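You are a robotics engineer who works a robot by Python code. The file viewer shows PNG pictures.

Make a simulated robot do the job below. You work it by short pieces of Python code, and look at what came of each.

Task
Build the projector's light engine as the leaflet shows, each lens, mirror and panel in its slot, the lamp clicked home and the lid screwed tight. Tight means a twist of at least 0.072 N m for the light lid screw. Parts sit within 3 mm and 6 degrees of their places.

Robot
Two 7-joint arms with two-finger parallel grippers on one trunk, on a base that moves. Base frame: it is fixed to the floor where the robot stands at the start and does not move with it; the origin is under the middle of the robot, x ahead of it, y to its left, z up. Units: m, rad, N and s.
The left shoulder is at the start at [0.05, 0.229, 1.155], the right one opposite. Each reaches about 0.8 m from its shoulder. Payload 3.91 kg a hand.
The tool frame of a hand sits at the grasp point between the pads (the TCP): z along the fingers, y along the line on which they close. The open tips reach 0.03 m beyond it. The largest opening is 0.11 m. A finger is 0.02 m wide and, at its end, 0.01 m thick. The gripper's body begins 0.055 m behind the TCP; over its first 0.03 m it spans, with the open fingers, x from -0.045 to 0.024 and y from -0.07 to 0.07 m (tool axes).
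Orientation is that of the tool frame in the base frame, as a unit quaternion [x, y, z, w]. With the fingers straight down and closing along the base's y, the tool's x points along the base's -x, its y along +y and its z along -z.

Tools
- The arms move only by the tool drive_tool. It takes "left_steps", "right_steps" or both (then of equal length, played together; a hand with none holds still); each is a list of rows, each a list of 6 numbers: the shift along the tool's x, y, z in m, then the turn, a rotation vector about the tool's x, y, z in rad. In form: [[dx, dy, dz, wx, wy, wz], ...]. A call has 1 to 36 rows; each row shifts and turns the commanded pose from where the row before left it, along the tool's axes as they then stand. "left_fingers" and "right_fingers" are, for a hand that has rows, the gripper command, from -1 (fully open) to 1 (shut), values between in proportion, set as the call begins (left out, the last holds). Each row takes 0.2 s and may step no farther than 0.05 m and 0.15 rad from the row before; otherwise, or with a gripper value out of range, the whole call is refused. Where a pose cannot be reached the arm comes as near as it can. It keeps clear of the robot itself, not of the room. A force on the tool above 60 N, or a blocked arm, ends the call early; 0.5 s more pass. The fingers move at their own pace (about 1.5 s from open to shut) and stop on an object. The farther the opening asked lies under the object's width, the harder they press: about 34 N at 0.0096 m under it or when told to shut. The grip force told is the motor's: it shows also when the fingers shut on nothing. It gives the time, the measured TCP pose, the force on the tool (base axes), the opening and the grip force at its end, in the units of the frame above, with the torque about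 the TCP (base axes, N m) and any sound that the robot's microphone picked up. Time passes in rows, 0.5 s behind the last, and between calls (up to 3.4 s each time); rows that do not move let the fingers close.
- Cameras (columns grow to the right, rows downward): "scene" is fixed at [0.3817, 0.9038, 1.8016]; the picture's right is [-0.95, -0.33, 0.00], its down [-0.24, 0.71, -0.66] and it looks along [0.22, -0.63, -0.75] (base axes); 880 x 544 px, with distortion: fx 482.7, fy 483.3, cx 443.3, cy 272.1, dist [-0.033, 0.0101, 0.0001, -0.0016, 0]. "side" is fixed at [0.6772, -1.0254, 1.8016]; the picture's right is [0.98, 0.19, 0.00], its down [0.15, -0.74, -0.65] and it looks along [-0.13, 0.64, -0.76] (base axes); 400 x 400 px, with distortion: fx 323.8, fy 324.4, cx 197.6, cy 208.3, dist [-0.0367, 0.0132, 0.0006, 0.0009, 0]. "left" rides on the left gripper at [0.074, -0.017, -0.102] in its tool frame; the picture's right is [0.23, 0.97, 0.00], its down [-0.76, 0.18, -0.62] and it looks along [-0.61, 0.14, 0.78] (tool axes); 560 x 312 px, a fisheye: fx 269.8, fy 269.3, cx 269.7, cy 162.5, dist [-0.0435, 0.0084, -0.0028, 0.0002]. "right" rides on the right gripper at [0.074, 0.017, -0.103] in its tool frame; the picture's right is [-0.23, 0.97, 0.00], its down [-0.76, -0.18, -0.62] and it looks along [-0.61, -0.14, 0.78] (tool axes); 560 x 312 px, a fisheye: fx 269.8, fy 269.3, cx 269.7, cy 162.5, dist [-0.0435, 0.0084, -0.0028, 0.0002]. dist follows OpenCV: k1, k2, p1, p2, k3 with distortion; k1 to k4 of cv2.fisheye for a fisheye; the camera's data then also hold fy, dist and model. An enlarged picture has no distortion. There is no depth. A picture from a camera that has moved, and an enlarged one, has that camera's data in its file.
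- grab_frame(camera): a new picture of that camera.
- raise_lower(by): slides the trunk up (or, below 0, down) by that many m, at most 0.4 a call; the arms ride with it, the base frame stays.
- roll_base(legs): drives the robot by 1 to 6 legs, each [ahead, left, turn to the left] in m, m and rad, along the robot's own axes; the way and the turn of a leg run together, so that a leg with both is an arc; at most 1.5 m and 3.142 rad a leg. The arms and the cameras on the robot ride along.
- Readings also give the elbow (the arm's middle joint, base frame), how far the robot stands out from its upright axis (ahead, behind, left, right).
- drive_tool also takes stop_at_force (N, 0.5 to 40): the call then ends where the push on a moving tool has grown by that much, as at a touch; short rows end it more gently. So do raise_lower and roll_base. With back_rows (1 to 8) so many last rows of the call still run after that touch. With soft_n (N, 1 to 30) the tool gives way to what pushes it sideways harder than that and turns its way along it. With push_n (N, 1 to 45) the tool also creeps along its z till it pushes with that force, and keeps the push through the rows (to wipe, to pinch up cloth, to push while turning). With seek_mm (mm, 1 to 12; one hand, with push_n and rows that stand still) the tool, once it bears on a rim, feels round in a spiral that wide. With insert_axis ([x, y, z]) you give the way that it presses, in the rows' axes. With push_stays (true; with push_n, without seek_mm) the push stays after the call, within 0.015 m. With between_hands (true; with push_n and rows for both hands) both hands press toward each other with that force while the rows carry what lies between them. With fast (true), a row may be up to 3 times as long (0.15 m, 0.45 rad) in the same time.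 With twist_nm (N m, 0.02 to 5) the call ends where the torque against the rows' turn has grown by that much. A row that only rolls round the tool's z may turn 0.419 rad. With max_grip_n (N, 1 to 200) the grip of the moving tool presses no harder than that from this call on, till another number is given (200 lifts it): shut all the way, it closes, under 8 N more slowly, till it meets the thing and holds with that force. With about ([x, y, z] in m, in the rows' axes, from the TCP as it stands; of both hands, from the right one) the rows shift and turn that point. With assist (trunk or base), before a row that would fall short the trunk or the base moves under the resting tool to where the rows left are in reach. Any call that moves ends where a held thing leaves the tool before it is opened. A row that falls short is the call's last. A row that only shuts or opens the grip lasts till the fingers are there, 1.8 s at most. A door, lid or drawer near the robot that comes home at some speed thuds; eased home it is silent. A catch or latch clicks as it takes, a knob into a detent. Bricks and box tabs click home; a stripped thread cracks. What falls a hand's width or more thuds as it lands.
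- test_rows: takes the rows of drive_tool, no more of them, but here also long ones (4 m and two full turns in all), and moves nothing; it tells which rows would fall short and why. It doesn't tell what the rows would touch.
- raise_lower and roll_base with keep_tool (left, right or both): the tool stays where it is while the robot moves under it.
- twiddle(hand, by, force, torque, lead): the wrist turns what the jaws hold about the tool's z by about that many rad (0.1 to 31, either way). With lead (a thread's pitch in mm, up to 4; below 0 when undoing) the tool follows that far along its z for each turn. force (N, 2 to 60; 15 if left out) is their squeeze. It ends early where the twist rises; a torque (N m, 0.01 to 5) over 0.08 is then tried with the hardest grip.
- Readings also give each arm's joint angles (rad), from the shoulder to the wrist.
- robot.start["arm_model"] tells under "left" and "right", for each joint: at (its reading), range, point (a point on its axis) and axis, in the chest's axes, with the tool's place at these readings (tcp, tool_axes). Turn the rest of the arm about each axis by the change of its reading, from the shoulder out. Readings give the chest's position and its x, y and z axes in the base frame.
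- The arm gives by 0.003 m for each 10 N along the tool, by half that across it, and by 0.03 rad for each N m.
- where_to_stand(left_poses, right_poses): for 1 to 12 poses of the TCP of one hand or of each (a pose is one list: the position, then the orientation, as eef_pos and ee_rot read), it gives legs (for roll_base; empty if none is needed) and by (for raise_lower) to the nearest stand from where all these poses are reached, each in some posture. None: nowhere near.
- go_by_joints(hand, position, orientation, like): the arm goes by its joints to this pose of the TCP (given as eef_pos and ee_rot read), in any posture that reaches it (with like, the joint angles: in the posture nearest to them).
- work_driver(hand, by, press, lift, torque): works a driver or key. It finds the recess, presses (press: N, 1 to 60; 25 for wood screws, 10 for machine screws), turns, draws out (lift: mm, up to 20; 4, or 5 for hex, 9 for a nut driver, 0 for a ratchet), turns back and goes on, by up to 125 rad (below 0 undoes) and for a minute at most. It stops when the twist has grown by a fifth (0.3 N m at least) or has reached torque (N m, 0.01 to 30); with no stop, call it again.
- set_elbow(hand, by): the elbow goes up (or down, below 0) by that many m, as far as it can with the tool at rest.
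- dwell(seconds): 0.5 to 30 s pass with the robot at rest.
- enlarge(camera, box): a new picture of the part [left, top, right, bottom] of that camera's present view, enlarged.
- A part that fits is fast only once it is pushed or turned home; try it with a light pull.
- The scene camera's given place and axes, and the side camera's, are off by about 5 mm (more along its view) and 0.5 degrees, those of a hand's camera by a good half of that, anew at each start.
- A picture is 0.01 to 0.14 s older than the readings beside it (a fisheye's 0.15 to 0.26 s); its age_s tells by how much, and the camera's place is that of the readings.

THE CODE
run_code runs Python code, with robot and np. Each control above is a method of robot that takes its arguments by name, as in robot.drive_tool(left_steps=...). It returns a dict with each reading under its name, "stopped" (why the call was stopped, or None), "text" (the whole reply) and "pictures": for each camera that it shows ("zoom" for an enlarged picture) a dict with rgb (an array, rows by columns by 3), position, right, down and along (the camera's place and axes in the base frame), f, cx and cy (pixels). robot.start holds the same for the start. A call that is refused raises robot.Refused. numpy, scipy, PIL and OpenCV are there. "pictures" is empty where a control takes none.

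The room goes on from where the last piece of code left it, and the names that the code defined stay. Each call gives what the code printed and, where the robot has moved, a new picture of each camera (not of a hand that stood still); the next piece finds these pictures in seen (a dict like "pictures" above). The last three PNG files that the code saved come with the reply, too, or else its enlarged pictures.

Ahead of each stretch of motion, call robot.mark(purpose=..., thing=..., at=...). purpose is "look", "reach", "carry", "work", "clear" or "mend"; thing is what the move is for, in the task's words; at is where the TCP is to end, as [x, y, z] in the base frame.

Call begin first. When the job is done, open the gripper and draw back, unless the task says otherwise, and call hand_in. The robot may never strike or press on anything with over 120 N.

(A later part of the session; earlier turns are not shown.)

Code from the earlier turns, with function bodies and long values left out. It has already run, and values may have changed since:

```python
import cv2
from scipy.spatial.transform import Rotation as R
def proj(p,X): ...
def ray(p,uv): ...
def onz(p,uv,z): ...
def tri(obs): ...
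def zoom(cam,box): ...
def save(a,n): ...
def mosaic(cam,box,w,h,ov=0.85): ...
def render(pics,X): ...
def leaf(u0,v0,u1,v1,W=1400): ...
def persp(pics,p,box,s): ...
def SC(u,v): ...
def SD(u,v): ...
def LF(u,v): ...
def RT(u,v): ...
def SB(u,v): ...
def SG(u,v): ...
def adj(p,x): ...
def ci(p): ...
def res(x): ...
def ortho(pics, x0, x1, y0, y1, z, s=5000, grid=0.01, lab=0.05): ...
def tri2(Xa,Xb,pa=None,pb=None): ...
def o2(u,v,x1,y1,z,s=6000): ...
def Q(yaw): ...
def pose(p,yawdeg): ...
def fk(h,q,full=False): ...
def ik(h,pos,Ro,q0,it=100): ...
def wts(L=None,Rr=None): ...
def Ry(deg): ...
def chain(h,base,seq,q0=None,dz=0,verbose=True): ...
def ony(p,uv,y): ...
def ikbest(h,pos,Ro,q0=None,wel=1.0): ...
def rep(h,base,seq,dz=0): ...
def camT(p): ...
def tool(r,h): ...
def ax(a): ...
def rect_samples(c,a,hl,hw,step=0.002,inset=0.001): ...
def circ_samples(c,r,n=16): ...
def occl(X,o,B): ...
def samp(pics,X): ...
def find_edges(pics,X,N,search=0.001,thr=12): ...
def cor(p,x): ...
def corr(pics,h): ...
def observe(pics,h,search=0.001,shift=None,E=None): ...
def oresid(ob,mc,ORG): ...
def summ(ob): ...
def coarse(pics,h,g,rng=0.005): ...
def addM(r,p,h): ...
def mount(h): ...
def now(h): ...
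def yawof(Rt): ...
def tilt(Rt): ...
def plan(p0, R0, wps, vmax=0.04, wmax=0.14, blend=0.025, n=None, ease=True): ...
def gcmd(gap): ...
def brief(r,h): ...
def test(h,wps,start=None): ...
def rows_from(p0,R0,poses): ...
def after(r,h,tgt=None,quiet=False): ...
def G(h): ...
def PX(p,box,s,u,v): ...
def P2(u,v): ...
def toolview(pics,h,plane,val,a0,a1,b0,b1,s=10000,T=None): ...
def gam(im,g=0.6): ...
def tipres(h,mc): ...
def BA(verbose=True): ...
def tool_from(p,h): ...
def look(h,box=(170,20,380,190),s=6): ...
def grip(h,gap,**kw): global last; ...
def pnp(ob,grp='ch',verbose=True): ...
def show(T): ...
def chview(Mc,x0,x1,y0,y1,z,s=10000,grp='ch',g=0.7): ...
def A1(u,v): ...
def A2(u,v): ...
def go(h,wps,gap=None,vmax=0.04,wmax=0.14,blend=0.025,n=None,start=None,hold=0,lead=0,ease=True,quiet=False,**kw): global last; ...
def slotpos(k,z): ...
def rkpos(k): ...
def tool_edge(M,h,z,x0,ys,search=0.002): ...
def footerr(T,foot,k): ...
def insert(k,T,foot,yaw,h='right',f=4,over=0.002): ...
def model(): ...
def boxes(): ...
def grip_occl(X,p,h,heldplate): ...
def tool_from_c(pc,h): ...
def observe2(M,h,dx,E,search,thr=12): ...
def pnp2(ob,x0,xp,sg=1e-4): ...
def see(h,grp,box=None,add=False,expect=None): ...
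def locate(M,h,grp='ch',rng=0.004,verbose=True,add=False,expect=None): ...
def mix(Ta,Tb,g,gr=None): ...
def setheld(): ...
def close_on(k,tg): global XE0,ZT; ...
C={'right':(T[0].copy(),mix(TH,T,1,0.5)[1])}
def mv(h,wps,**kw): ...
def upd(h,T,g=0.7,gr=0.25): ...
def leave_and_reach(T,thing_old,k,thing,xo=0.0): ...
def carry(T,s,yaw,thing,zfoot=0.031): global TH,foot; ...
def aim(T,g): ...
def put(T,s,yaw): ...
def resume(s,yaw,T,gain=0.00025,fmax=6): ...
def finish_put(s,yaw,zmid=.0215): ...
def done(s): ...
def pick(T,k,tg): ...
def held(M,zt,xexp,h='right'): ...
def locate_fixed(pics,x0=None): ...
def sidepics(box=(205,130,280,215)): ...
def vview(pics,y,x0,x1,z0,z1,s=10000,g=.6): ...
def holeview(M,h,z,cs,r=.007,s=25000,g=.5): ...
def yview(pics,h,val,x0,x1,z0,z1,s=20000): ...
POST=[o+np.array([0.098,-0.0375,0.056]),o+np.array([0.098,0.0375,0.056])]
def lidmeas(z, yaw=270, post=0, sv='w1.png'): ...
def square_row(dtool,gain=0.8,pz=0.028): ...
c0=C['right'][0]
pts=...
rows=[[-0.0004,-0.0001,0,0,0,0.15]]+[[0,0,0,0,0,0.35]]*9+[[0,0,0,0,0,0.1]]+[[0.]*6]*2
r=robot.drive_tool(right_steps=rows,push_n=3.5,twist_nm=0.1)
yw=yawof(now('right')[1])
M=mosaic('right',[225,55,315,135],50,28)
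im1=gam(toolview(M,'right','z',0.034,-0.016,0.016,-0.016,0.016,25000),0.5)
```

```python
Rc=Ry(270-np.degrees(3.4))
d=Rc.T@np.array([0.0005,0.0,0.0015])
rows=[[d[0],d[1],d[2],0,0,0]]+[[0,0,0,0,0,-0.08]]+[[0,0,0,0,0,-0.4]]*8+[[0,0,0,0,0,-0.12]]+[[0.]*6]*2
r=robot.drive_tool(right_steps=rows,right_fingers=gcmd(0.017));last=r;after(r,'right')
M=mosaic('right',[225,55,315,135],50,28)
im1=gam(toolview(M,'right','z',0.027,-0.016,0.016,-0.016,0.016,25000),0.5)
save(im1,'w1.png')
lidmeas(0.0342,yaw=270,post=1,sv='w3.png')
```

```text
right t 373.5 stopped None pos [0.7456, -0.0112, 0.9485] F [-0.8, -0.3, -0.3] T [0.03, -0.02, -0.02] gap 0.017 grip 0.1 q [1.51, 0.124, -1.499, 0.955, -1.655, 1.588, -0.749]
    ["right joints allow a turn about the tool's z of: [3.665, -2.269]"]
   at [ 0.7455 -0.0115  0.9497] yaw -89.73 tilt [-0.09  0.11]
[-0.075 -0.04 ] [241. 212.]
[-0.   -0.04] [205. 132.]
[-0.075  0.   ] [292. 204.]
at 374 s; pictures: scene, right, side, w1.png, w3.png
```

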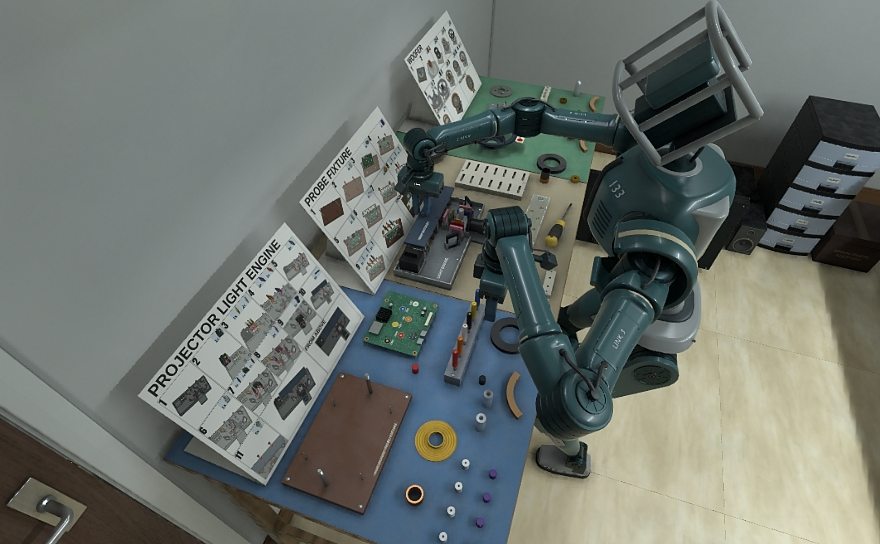

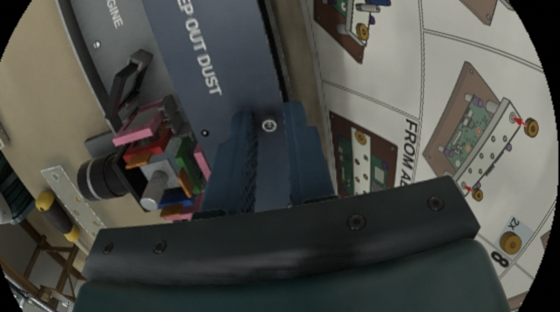

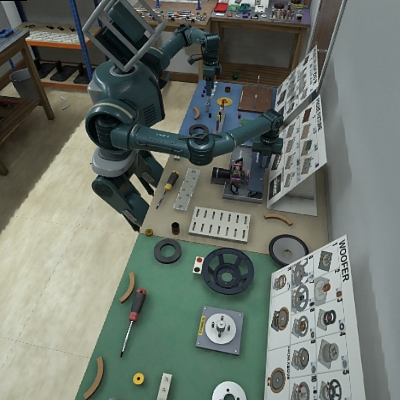

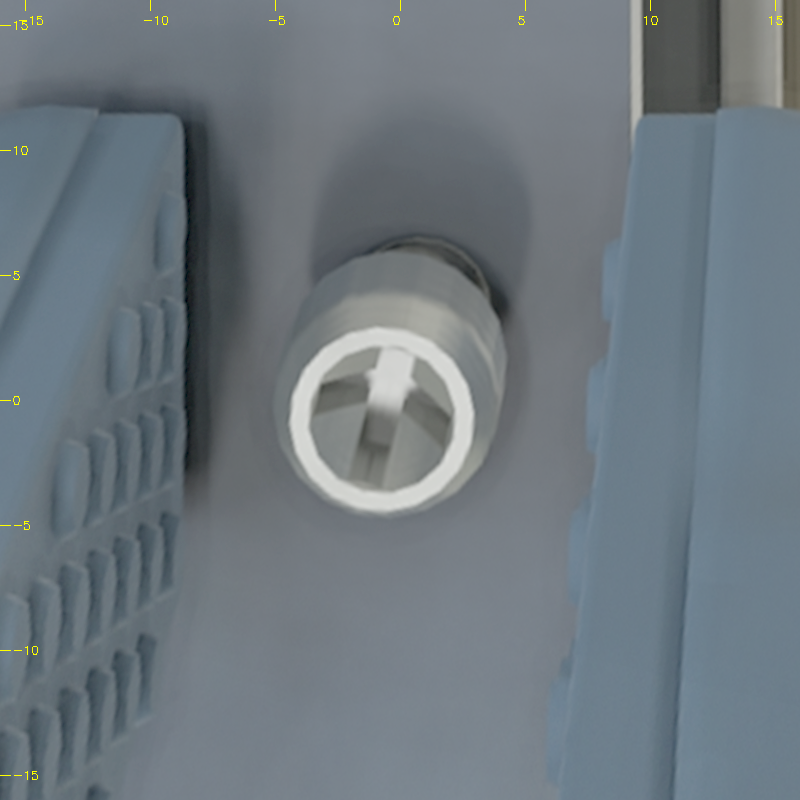

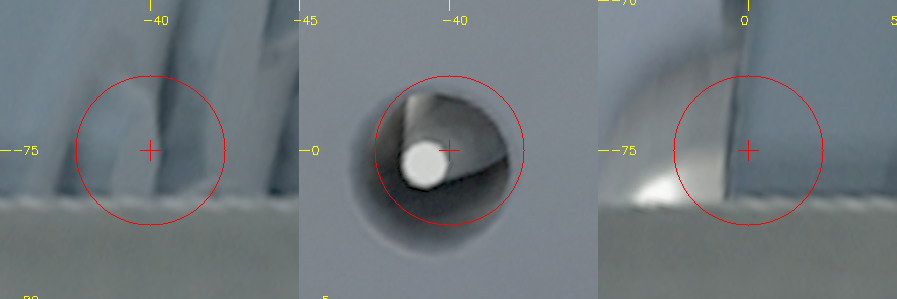

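```python
r=robot.drive_tool(right_steps=[[0.0001,-0.0004,-0.0016,0,0,0]]);last=r;after(r,'right')
r=robot.twiddle(hand='right',by=31,force=15,torque=0.11,lead=0.72);last=r;after(r,'right')
print('\n'.join(l for l in r['text'].split('\n') if not l.startswith('left')))
yw=yawof(now('right')[1])
M=mosaic('right',[225,55,315,135],50,28)
im1=gam(toolview(M,'right','z',0.027,-0.016,0.016,-0.016,0.016,25000),0.5)
save(im1,'w1.png')
lidmeas(0.031,yaw=yw,post=1,sv='w3.png')
```

```text
right t 374.0 stopped None pos [0.7446, -0.0122, 0.9501] F [-0.4, -0.2, 0.4] T [0.02, 0.02, 0.0] gap 0.017 grip 0.0 q [1.51, 0.127, -1.499, 0.963, -1.655, 1.59, -0.744]
    ["right joints allow a turn about the tool's z of: [3.665, -2.269]"]
   at [ 0.7442 -0.0103  0.9507] yaw -89.89 tilt [-0.04  0.17]
right t 436.2 stopped None pos [0.7436, -0.0118, 0.9475] F [0.6, -0.1, -0.8] T [0.01, 0.01, 0.02] gap 0.0145 grip 0.0 q [1.515, 0.126, -1.518, 0.96, -1.641, 1.58, 2.592]
    ['fingers rolled: 22.166', 'strokes: 8']
   at [ 0.7453 -0.0112  0.9481] yaw 79.15 tilt [-0.22 -0.01]
time: 436.2
right_eef_pos: [0.7436, -0.0118, 0.9475]
right_ee_rot: [-0.637, 0.771, 0.001, 0.0]
right_force: [0.6, -0.1, -0.8]
right_mean force: [-0.07, 0.21, -0.23]
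right_ft_torque: [0.01, 0.01, 0.02]
right_finger_gap: 0.0145
right_finger_force: 0.0
right_joint angles: [1.515, 0.126, -1.518, 0.96, -1.641, 1.58, 2.592]
right_elbow: [0.5257, -0.2193, 1.1373]
trunk travel left (down, up): [-0.373, 0.13]
robot x, y, heading: [0.1699, 0.0315, -0.005]
stands out: [0.636, 0.295, 0.591, 0.313]
chest position: [0.1681, 0.0299, 1.1529]
chest axes: [[1.0, -0.0016, 0.0], [0.0016, 1.0, 0.0], [0.0, 0.0, 1.0]]
fingers rolled: 22.166
strokes: 8
out of view (np.float64(0.0811887645953012), np.float64(0.025167131411600444)) [281.96861312 -32.80948343]
[0.0075 0.0393] [336.  96.]
out of view (np.float64(0.07365926575548382), np.float64(-0.014117810324657594)) [205.24534841   1.47304357]
at 436 s; pictures: scene, right, side, w1.png, w3.png
```

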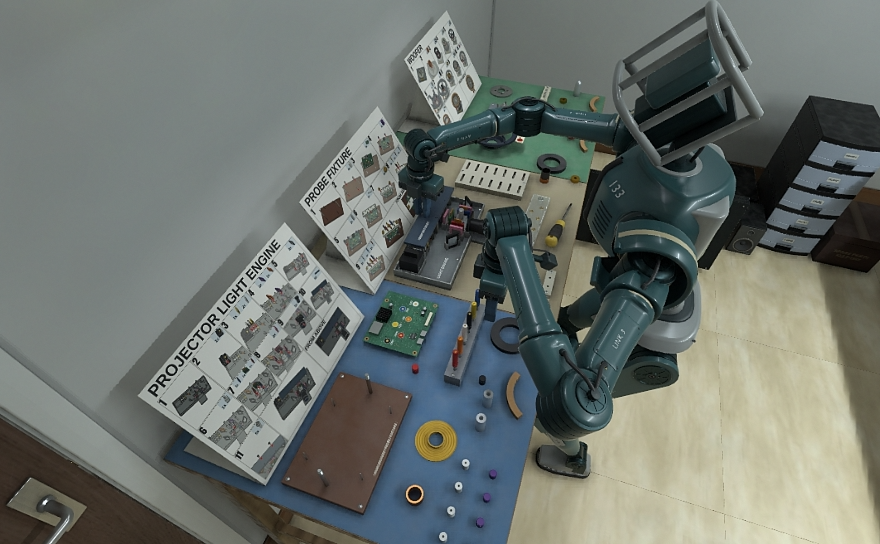

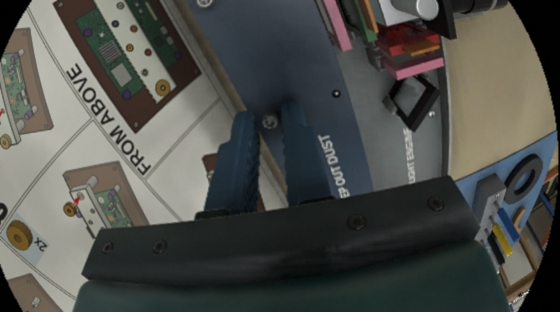

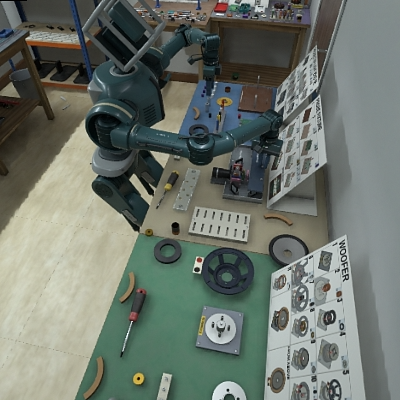

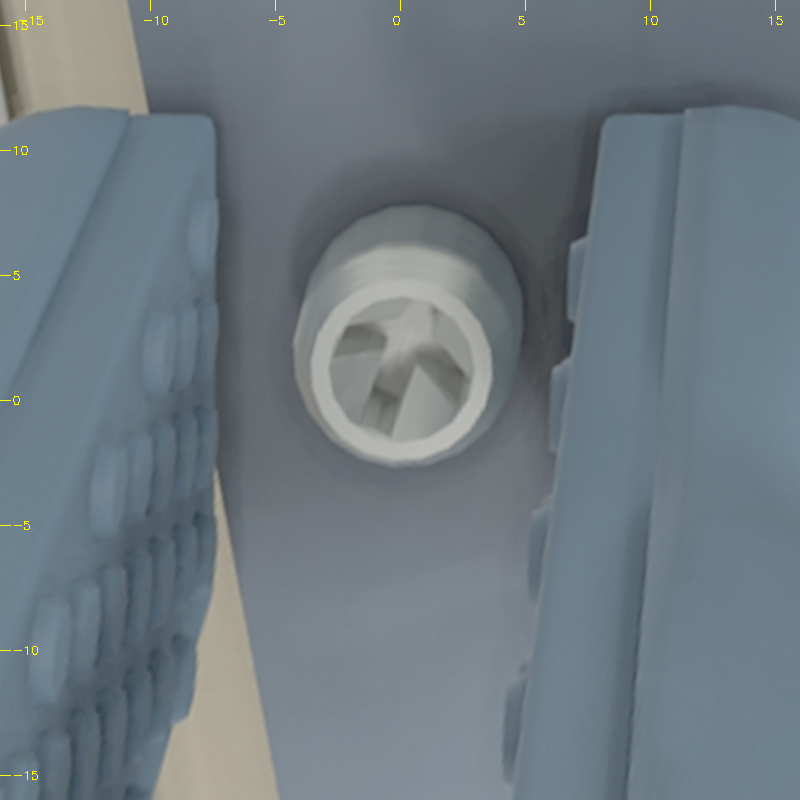

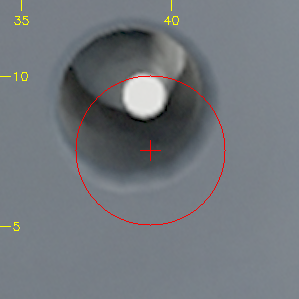

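```python
r=robot.drive_tool(right_steps=[[0.0010,0.0,-0.0002,0,0,0]]);last=r;after(r,'right')
r=robot.twiddle(hand='right',by=12,force=15,torque=0.11,lead=0.4);last=r;after(r,'right')
print('\n'.join(l for l in r['text'].split('\n') if not l.startswith('left')))
yw=yawof(now('right')[1])
M=mosaic('right',[225,55,315,135],50,28)
im1=gam(toolview(M,'right','z',0.027,-0.016,0.016,-0.016,0.016,25000),0.5)
save(im1,'w1.png')
lidmeas(0.031,yaw=yw,post=1,sv='w3.png')
```

```text
right t 436.6 stopped None pos [0.7448, -0.0116, 0.947] F [-0.5, -0.1, -0.3] T [-0.01, -0.01, -0.02] gap 0.0145 grip 0.1 q [1.515, 0.127, -1.518, 0.96, -1.641, 1.58, 2.59]
    ["right joints allow a turn about the tool's z of: [0.349, -5.585]"]
   at [ 0.7446 -0.0114  0.9492] yaw 79.16 tilt [-0.11 -0.02]
right t 489.6 stopped the twist at the wrist rose to the torque asked for pos [0.746, -0.0114, 0.9467] F [0.4, 0.0, 0.9] T [-0.01, 0.02, 0.0] gap 0.0145 grip 0.1 q [1.522, 0.134, -1.536, 0.969, -1.616, 1.562, 1.719]
    ['fingers rolled: 11.659', 'strokes: 6', 'stopped: the twist at the wrist rose to the torque asked for']
   at [ 0.7443 -0.0122  0.9477] yaw 129.07 tilt [-0.26  0.55]
time: 489.6
right_eef_pos: [0.746, -0.0114, 0.9467]
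right_ee_rot: [0.903, -0.43, -0.004, -0.003]
right_force: [0.4, 0.0, 0.9]
right_mean force: [-0.18, -0.29, -0.16]
right_ft_torque: [-0.01, 0.02, 0.0]
right_finger_gap: 0.0145
right_finger_force: 0.1
right_joint angles: [1.522, 0.134, -1.536, 0.969, -1.616, 1.562, 1.719]
right_elbow: [0.5267, -0.2222, 1.137]
trunk travel left (down, up): [-0.373, 0.13]
robot x, y, heading: [0.1699, 0.0315, -0.005]
stands out: [0.634, 0.295, 0.591, 0.315]
chest position: [0.1681, 0.0299, 1.1529]
chest axes: [[1.0, -0.0016, 0.0], [0.0016, 1.0, 0.0], [0.0, 0.0, 1.0]]
fingers rolled: 11.659
strokes: 6
stopped: the twist at the wrist rose to the torque asked for
[0.033  0.0783] [398.  45.]
[-0.0252  0.0311] [328. 146.]
out of view (np.float64(0.05822914695791456), np.float64(0.04726908550578896)) [336.98472276   3.82445812]
at 490 s; pictures: scene, right, side, w1.png, w3.png
```

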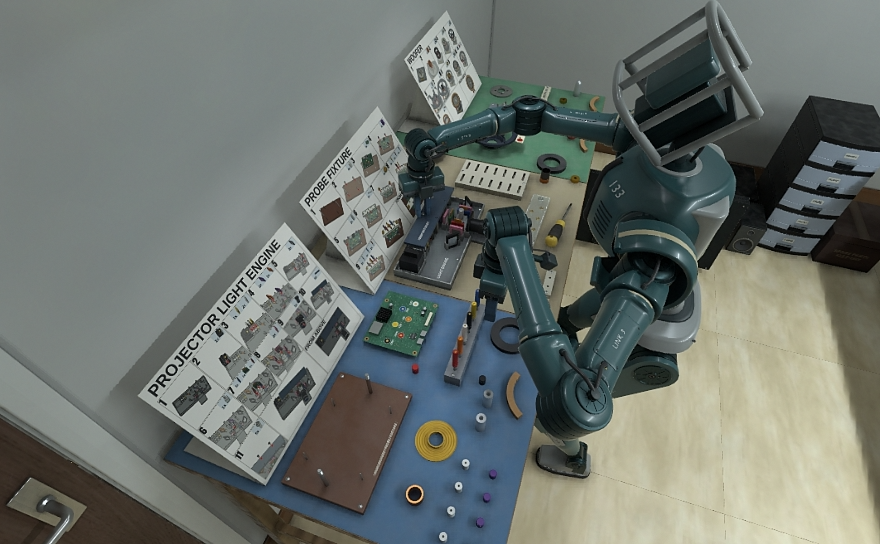

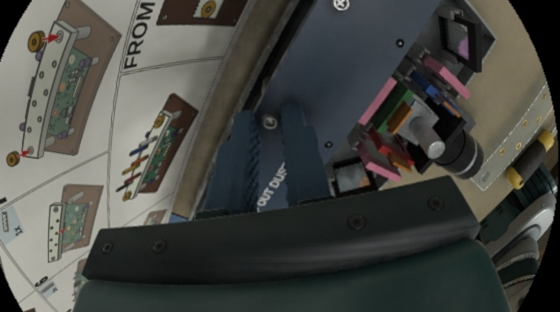

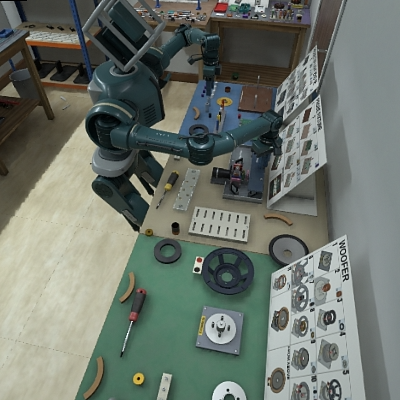

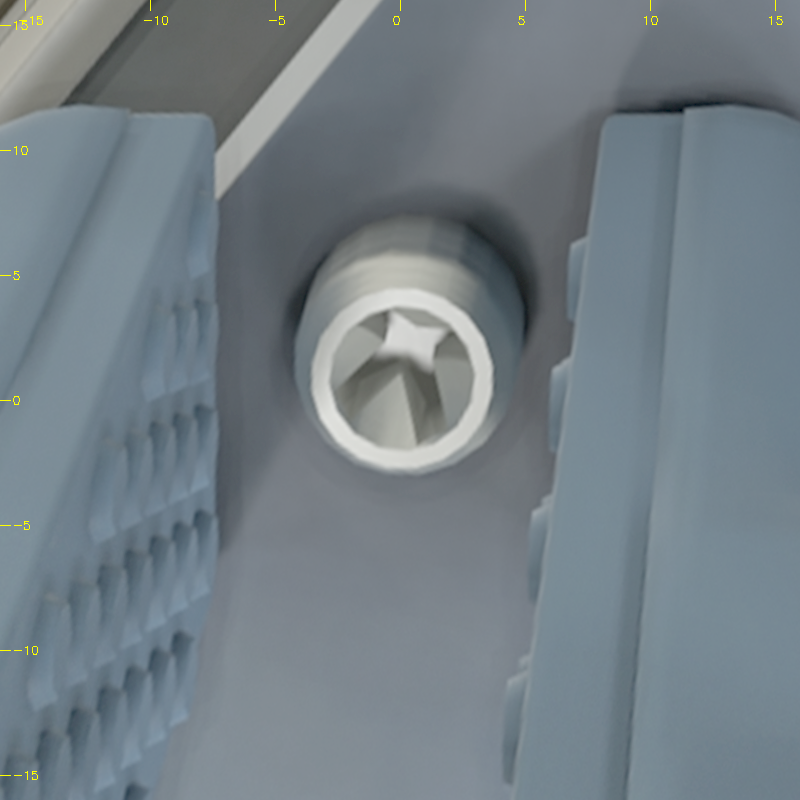

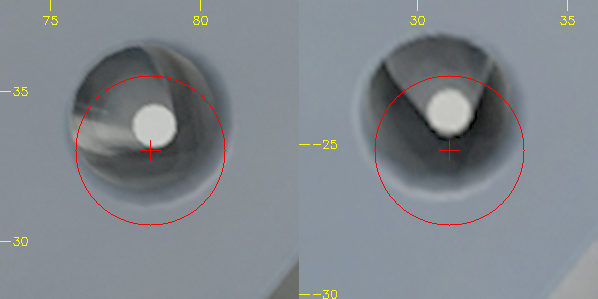

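```python
row=square_row([0.0008,0,-0.0005]);print(row)
r=robot.drive_tool(right_steps=[row]+[[0.]*6]*5,right_fingers=1,max_grip_n=200);last=r;after(r,'right')
print(r['right_mean force'])
M=mosaic('right',[235,85,305,135],50,28)
ia=gam(toolview(M,'right','z',0.0268,-0.010,0.010,-0.013,0.010,25000),0.5)
r=robot.drive_tool(right_steps=[[0,0,0,0,0,0.025]]*24,twist_nm=0.1);last=r;after(r,'right')
print('\n'.join(l for l in r['text'].split('\n') if not l.startswith('left')))
M=mosaic('right',[235,85,305,135],50,28)
ib=gam(toolview(M,'right','z',0.0268,-0.010,0.010,-0.013,0.010,25000),0.5)
save(np.hstack([ia,ib]),'w1.png')
```

```text
[0.0005691547813561278, -5.814383044150883e-05, -0.0004989880134981112, -0.002076590390607563, 0.008244571420794189, -1.5550328793779498e-21]
right t 490.9 stopped None pos [0.746, -0.0112, 0.9467] F [-2.2, 0.2, 0.5] T [0.06, 0.07, 0.09] gap 0.0073 grip 34.1 q [1.524, 0.129, -1.539, 0.962, -1.618, 1.566, 1.717]
    ["right joints allow a turn about the tool's z of: [1.222, -4.712]"]
   at [ 0.7463 -0.0119  0.9478] yaw 129.28 tilt [-0.26  0.2 ]
[-2.85, 0.39, 0.47]
right t 497.6 stopped None pos [0.7462, -0.0118, 0.9467] F [-0.7, 0.3, -0.2] T [-0.02, 0.0, 0.06] gap 0.0075 grip 34.4 q [1.522, 0.134, -1.534, 0.969, -1.625, 1.567, 2.316]
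    ["right joints allow a turn about the tool's z of: [0.698, -5.236]"]
   at [ 0.7448 -0.0126  0.9489] yaw 94.95 tilt [-0.08  0.15]
time: 497.6
right_eef_pos: [0.7462, -0.0118, 0.9467]
right_ee_rot: [0.737, -0.676, -0.001, -0.001]
right_force: [-0.7, 0.3, -0.2]
right_ft_torque: [-0.02, 0.0, 0.06]
right_finger_gap: 0.0075
right_finger_force: 34.4
right_joint angles: [1.522, 0.134, -1.534, 0.969, -1.625, 1.567, 2.316]
right_elbow: [0.5273, -0.2228, 1.1374]
right joints allow a turn about the tool's z of: [0.698, -5.236]
trunk travel left (down, up): [-0.373, 0.13]
robot x, y, heading: [0.1699, 0.0315, -0.005]
stands out: [0.634, 0.295, 0.591, 0.314]
chest position: [0.1681, 0.0299, 1.1529]
chest axes: [[1.0, -0.0016, -0.0001], [0.0016, 1.0, 0.0], [0.0001, 0.0, 1.0]]
at 498 s; pictures: scene, right, side, w1.png
```

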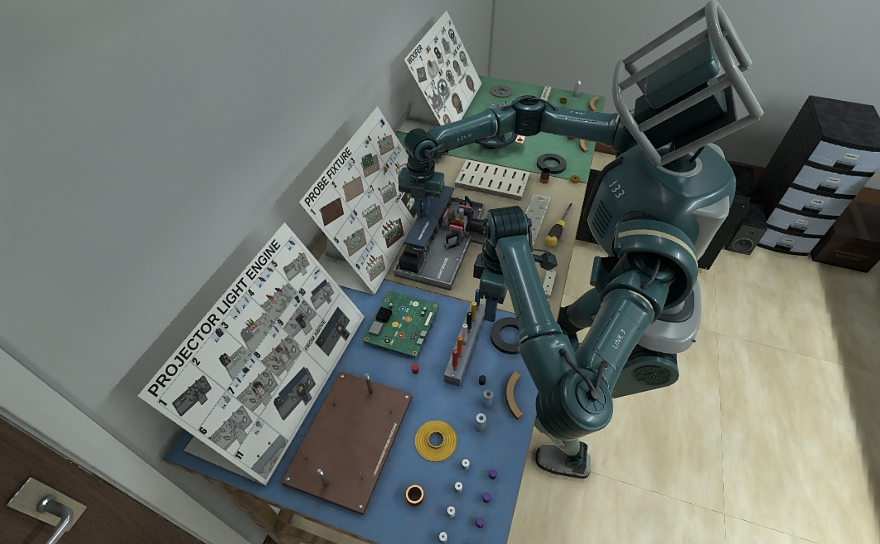

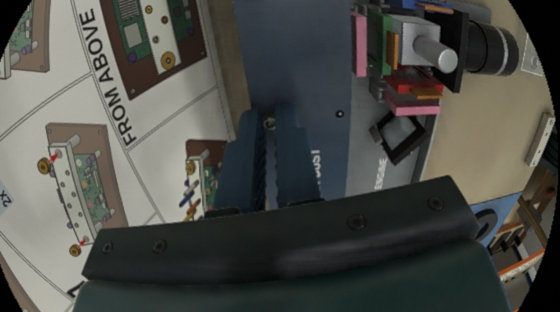

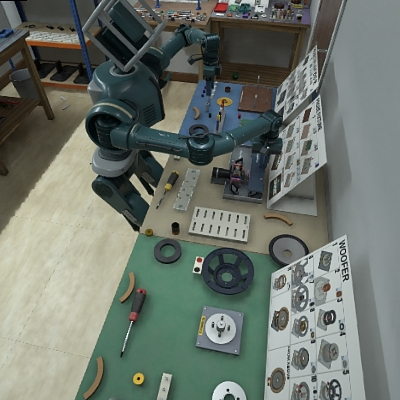

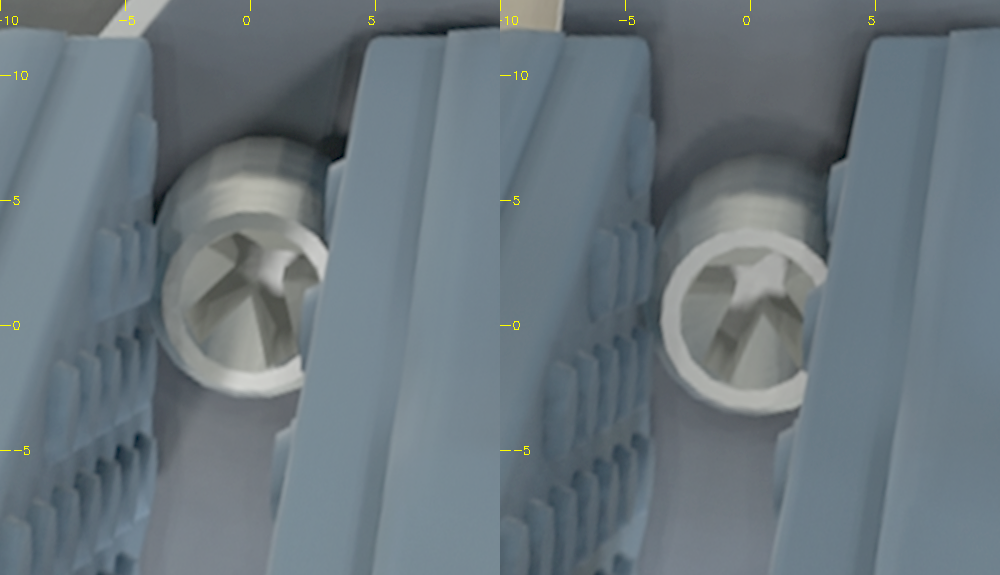

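```python
for k in range(5):
    r=robot.dwell(seconds=0.5);print(r['right_ft_torque'],r['right_mean force'],r['right_finger_gap'],r['right_joint angles'][6])
print(now('right')[0])
lidmeas(0.031,yaw=yawof(now('right')[1]),post=1,sv='w3.png')
```

```text
[-0.04, 0.04, 0.0] [0.4, 0.01, 0.21] 0.0074 2.32
[0.0, 0.01, -0.01] [0.09, 0.0, -0.23] 0.0074 2.32
[0.0, 0.03, -0.01] [0.14, 0.22, 0.42] 0.0074 2.32
[-0.04, 0.02, -0.02] [-0.03, 0.45, -0.05] 0.0074 2.32
[0.03, -0.01, -0.03] [-0.43, 0.3, 0.25] 0.0074 2.318
[ 0.74485213 -0.012597    0.94891788]
out of view (np.float64(0.07135986194583475), np.float64(0.046181923986246015)) [329.95726686 -20.61552582]
[-0.0034  0.0399] [339. 113.]
out of view (np.float64(0.07473287133620188), np.float64(0.0063243926069383475)) [245.63249302 -12.27195428]
at 500 s; pictures: scene, side, w3.png
```

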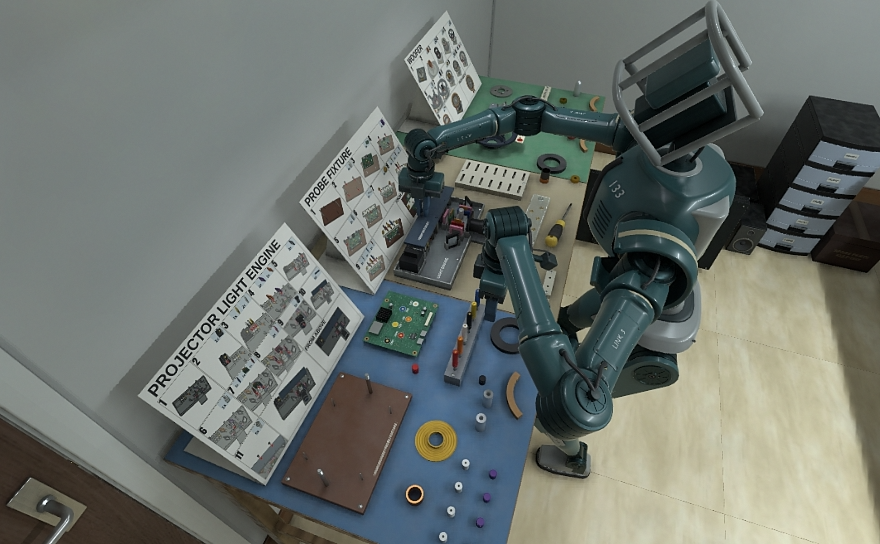

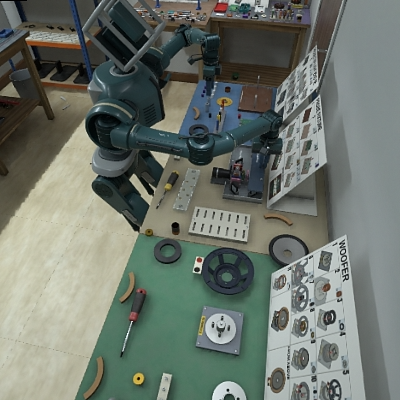

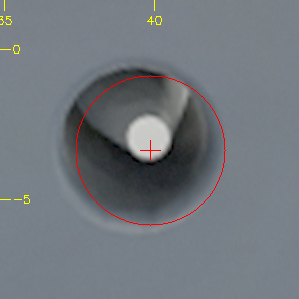

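```python
M=mosaic('right',[235,85,305,135],50,28)
ia=gam(toolview(M,'right','z',0.0268,-0.010,0.010,-0.013,0.010,25000),0.5)
r=robot.drive_tool(right_steps=[[0,0,0,0,0,0.025]]*14,twist_nm=0.1);last=r;after(r,'right')
M=mosaic('right',[235,85,305,135],50,28)
ib=gam(toolview(M,'right','z',0.0268,-0.010,0.010,-0.013,0.010,25000),0.5)
save(np.hstack([ia,ib]),'w1.png')
```

```text
right t 502.6 stopped stopped in row 7 (right hand): the torque grew by the amount asked; the commanded pose is now the measured one pos [0.7442, -0.0133, 0.9461] F [-0.7, -0.2, 0.8] T [0.03, 0.05, -0.06] gap 0.0076 grip 34.2 q [1.52, 0.134, -1.532, 0.969, -1.627, 1.567, 2.452]
    ["right joints allow a turn about the tool's z of: [0.524, -5.411]", 'stopped in row 7 (right hand): the torque grew by the amount asked; the commanded pose is now the measured one']
   at [ 0.7459 -0.013   0.9484] yaw 87.32 tilt [-0.07  0.06]
at 503 s; pictures: scene, right, side, w1.png
```

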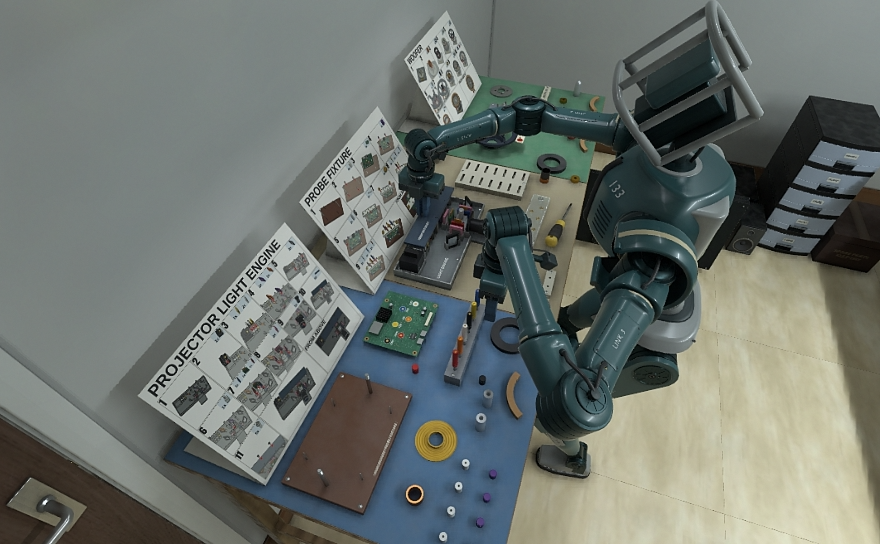

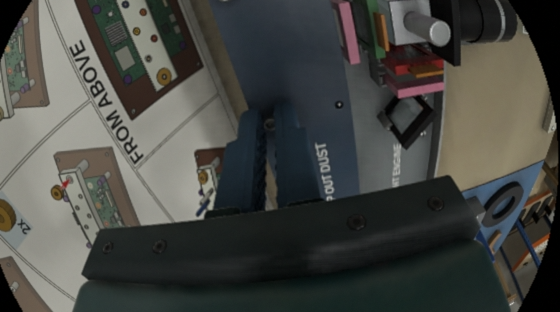

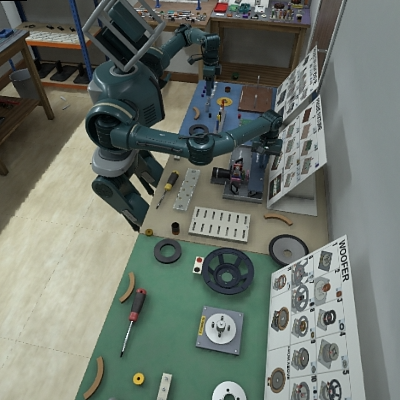

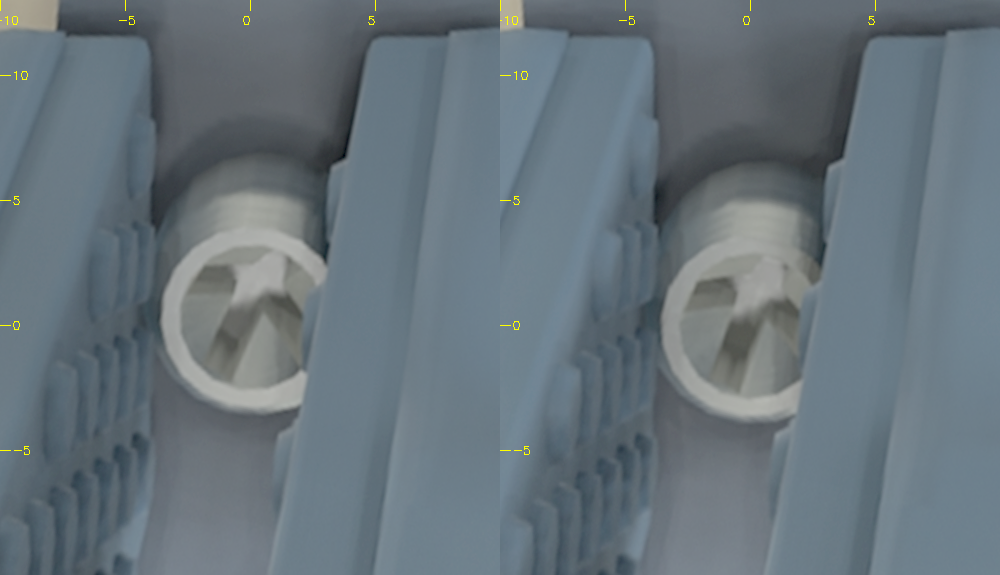

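```python
C['right']=(np.array(last['right_eef_pos'],float),R.from_quat(last['right_ee_rot']).as_matrix())
yw=yawof(C['right'][1]);p0=C['right'][0]
END=np.array([0.53,-0.14,1.06])
wps=[(np.array([p0[0],p0[1],0.985]),Ry(yw)),(np.array([p0[0]-0.05,p0[1]-0.02,1.03]),Ry(yw+3)),(END,Ry(100))]
test('right',wps,start=C['right'])
robot.mark(purpose='clear',thing='second lid screw',at=[float(v) for v in END])
r=mv('right',wps[:1],gap=0.03,lead=1,n=3,quiet=True)
r=mv('right',wps[1:],gap=0.06,hold=2)
z=zoom('scene',[385,175,505,295]); save(z['rgb'],'w1.png')
z=zoom('side',[205,135,275,205]); save(z['rgb'],'w2.png')
```

```text
every row is in reach
right t 506.4 stopped None pos [0.5303, -0.1381, 1.0626] F [0.0, -0.3, 0.1] T [-0.02, -0.01, 0.03] gap 0.0602 grip 0.0 q [1.716, 0.843, -1.389, 2.122, -1.332, 1.759, 2.707]
    ["right joints allow a turn about the tool's z of: [0.349, -5.76]"]
   at [ 0.53   -0.1376  1.0641] yaw 100.08 tilt [0.07 0.25] err mm [-0.02  2.41  4.08] rot mrad [ 4.4 -1.3  1.4]
at 506 s; pictures: scene, right, side, w1.png, w2.png
```

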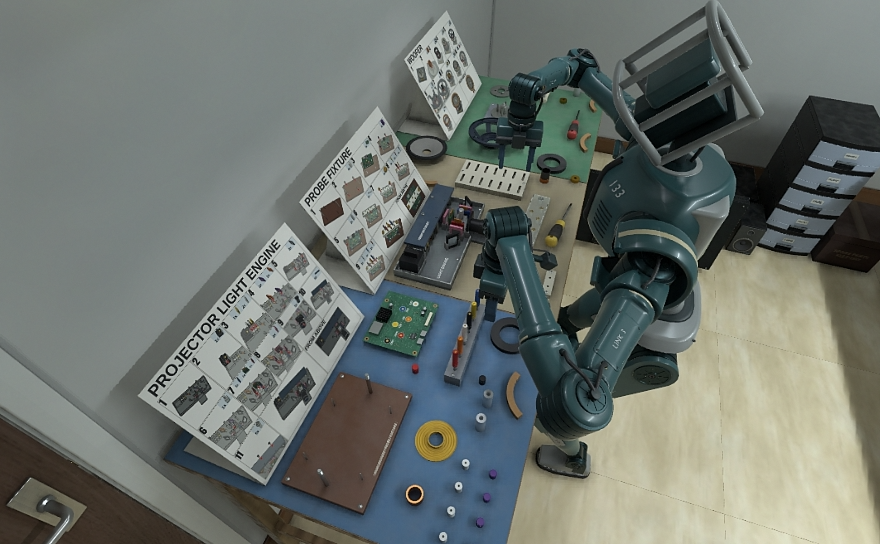

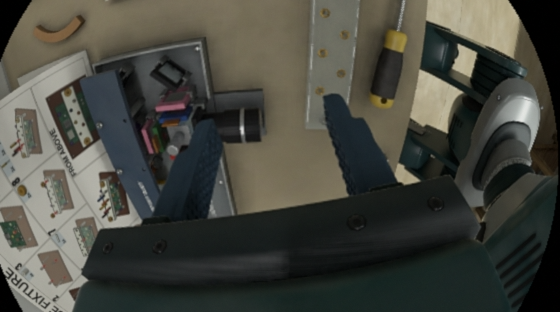

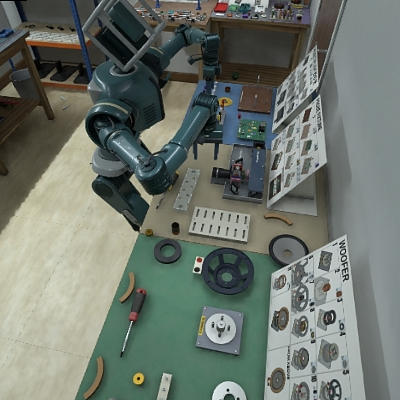

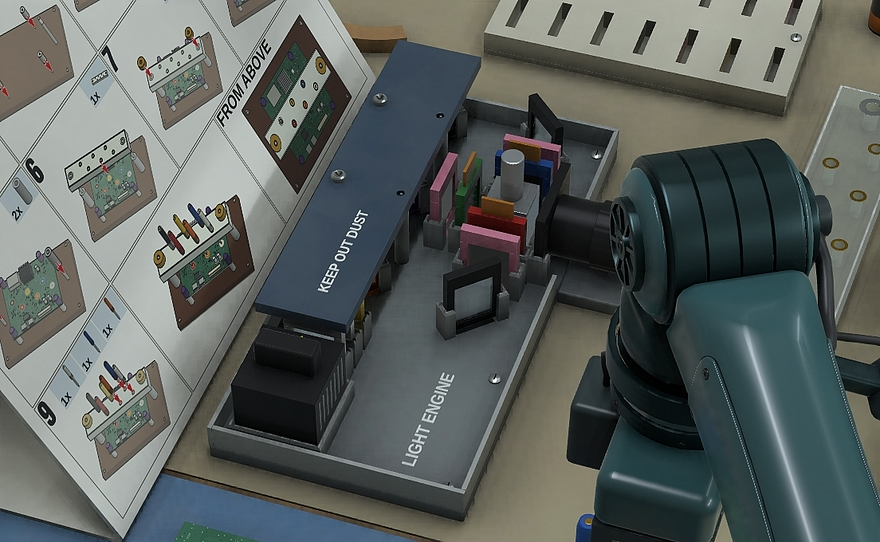

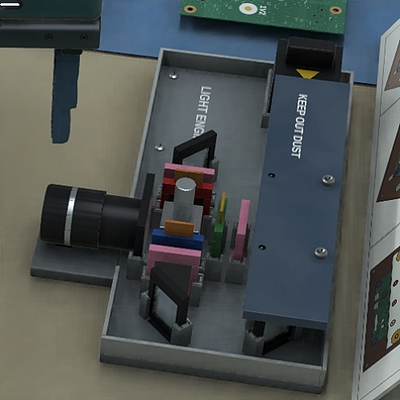

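```python
p=robot.grab_frame(camera='right')['pictures']['right']
ims=[]
for P in POST:
    uv=proj(p,P); z=zoom('right',[uv[0]-20,uv[1]-12,uv[0]+20,uv[1]+12]); ims.append(gam(z['rgb'],0.6))
z=zoom('right',[75,30,275,142]); big=gam(z['rgb'],0.6)
print([i.shape for i in ims],big.shape)
save(np.vstack([np.hstack(ims),cv2.resize(big,(ims[0].shape[1]*2,int(big.shape[0]*ims[0].shape[1]*2/big.shape[1])))]),'w1.png')
a=robot.start['pictures']['scene']['rgb'];b=robot.grab_frame(camera='scene')['pictures']['scene']['rgb']
save(np.hstack([cv2.resize(a[60:544,130:640],None,fx=1.5,fy=1.5),cv2.resize(b[60:544,130:640],None,fx=1.5,fy=1.5)]),'w2.png')
z=zoom('scene',[270,300,365,430]);l1=z['rgb']
za=zoom('scene',[272,360,325,425]);zb=zoom('scene',[310,300,355,360])
save(np.hstack([za['rgb'][:,150:730],zb['rgb'][:,150:730]]),'w3.png')
```

```text
[(560, 560, 3), (560, 560, 3)] (560, 560, 3)
at 506 s; pictures: w1.png, w2.png, w3.png
```

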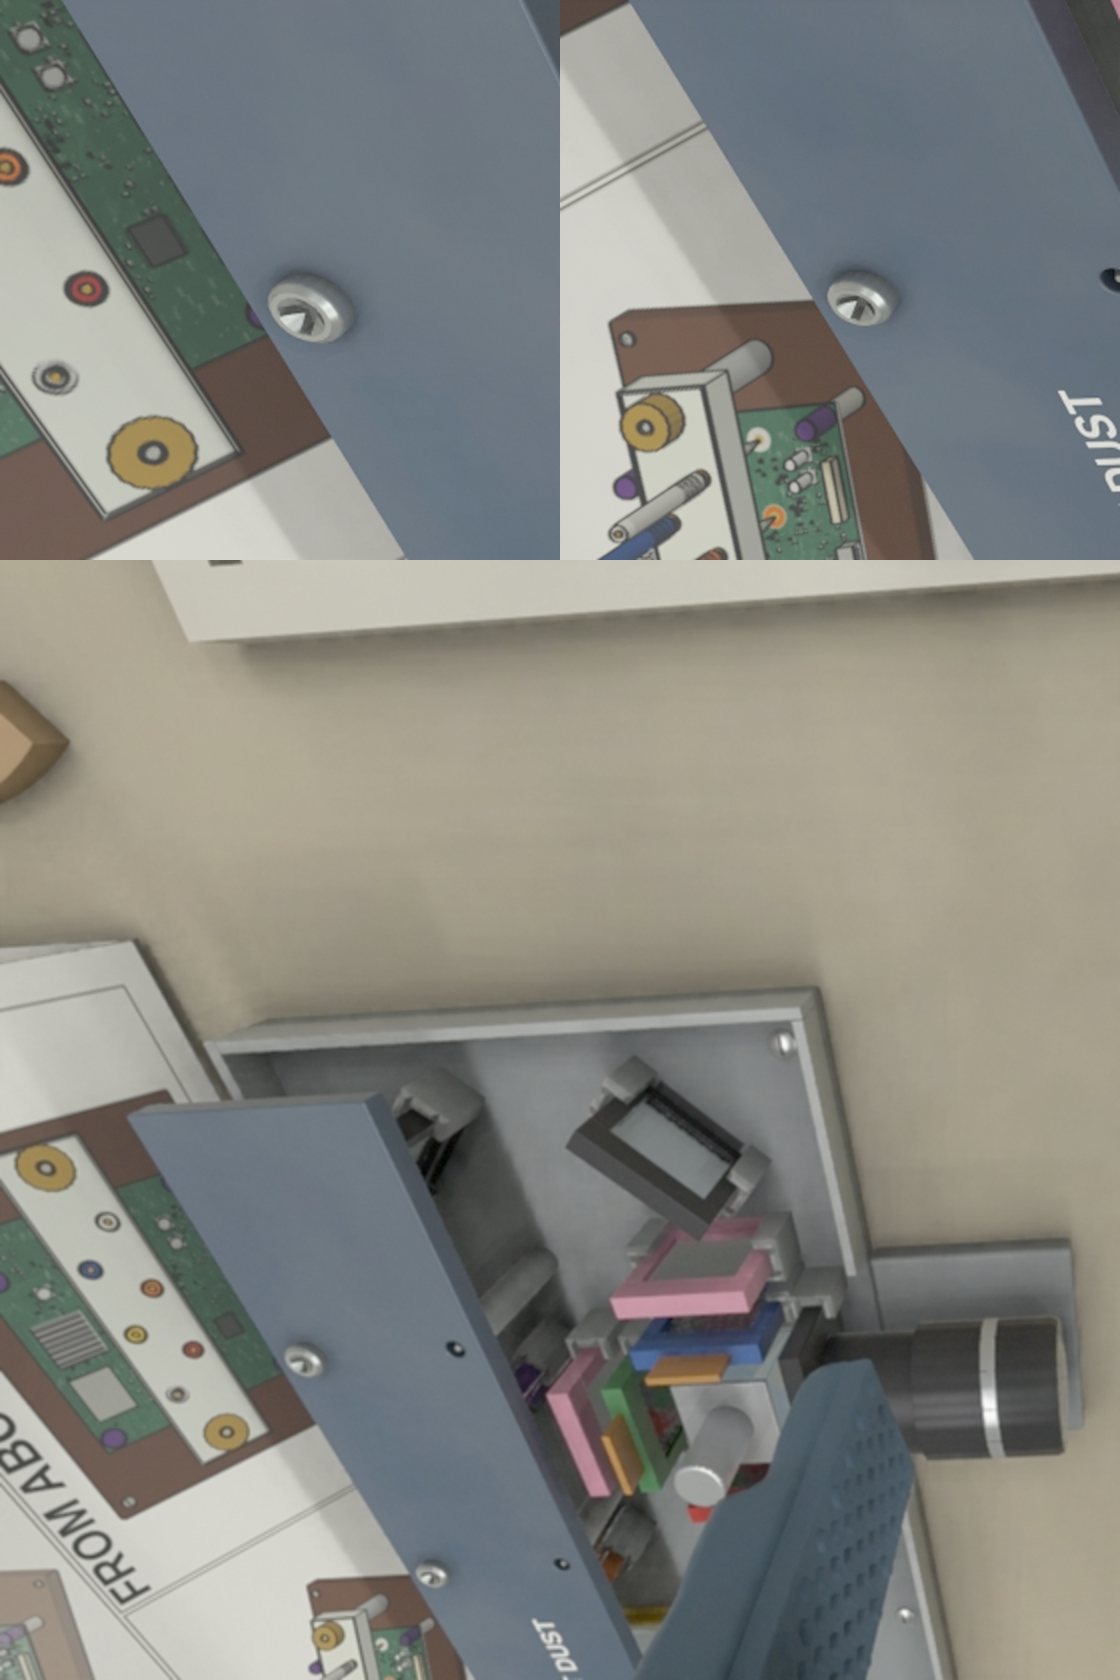

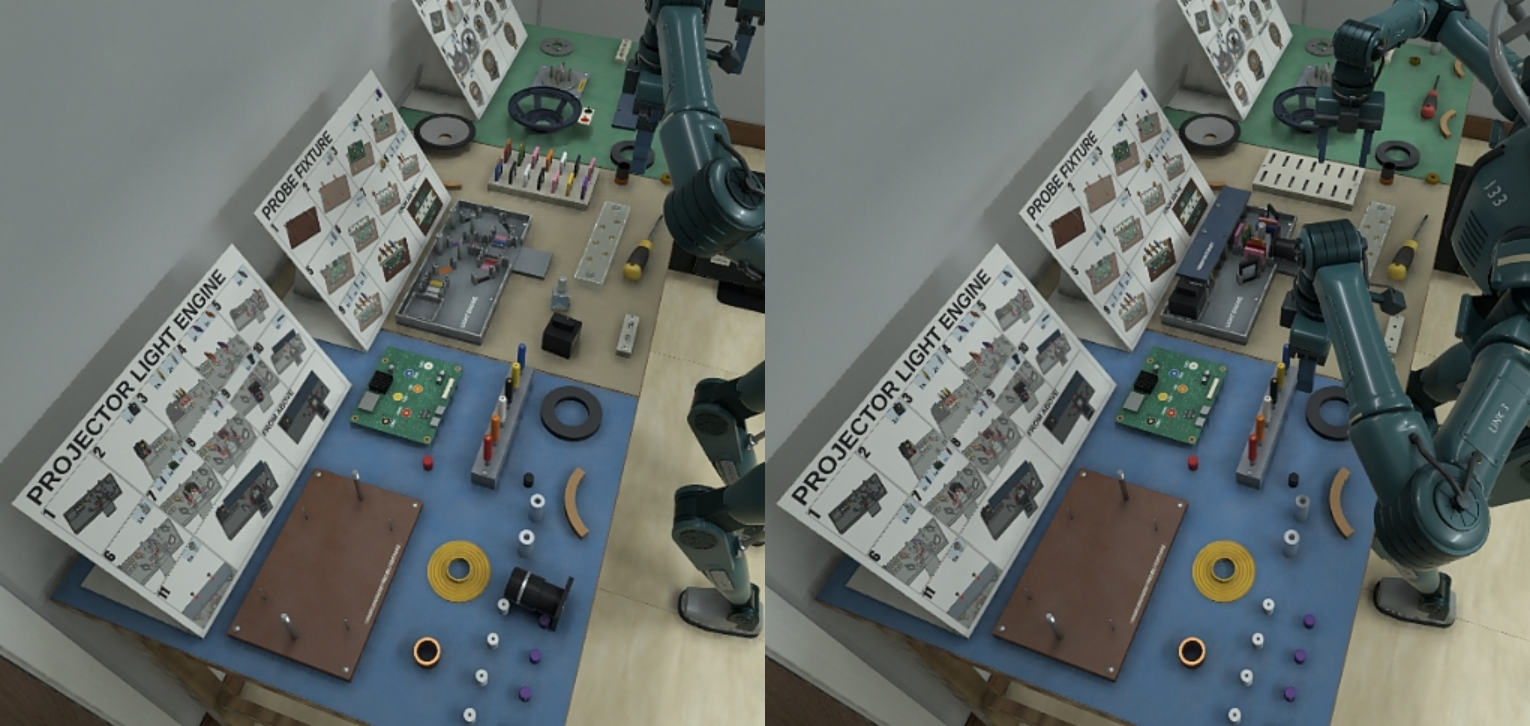

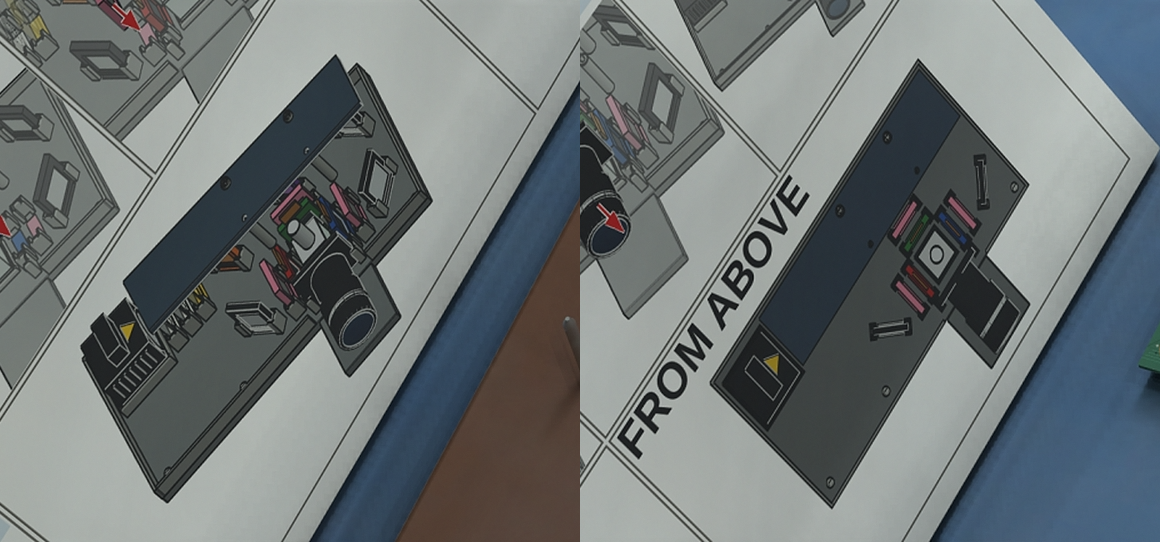

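Request:
hand_in()

```text
Handed in.
```

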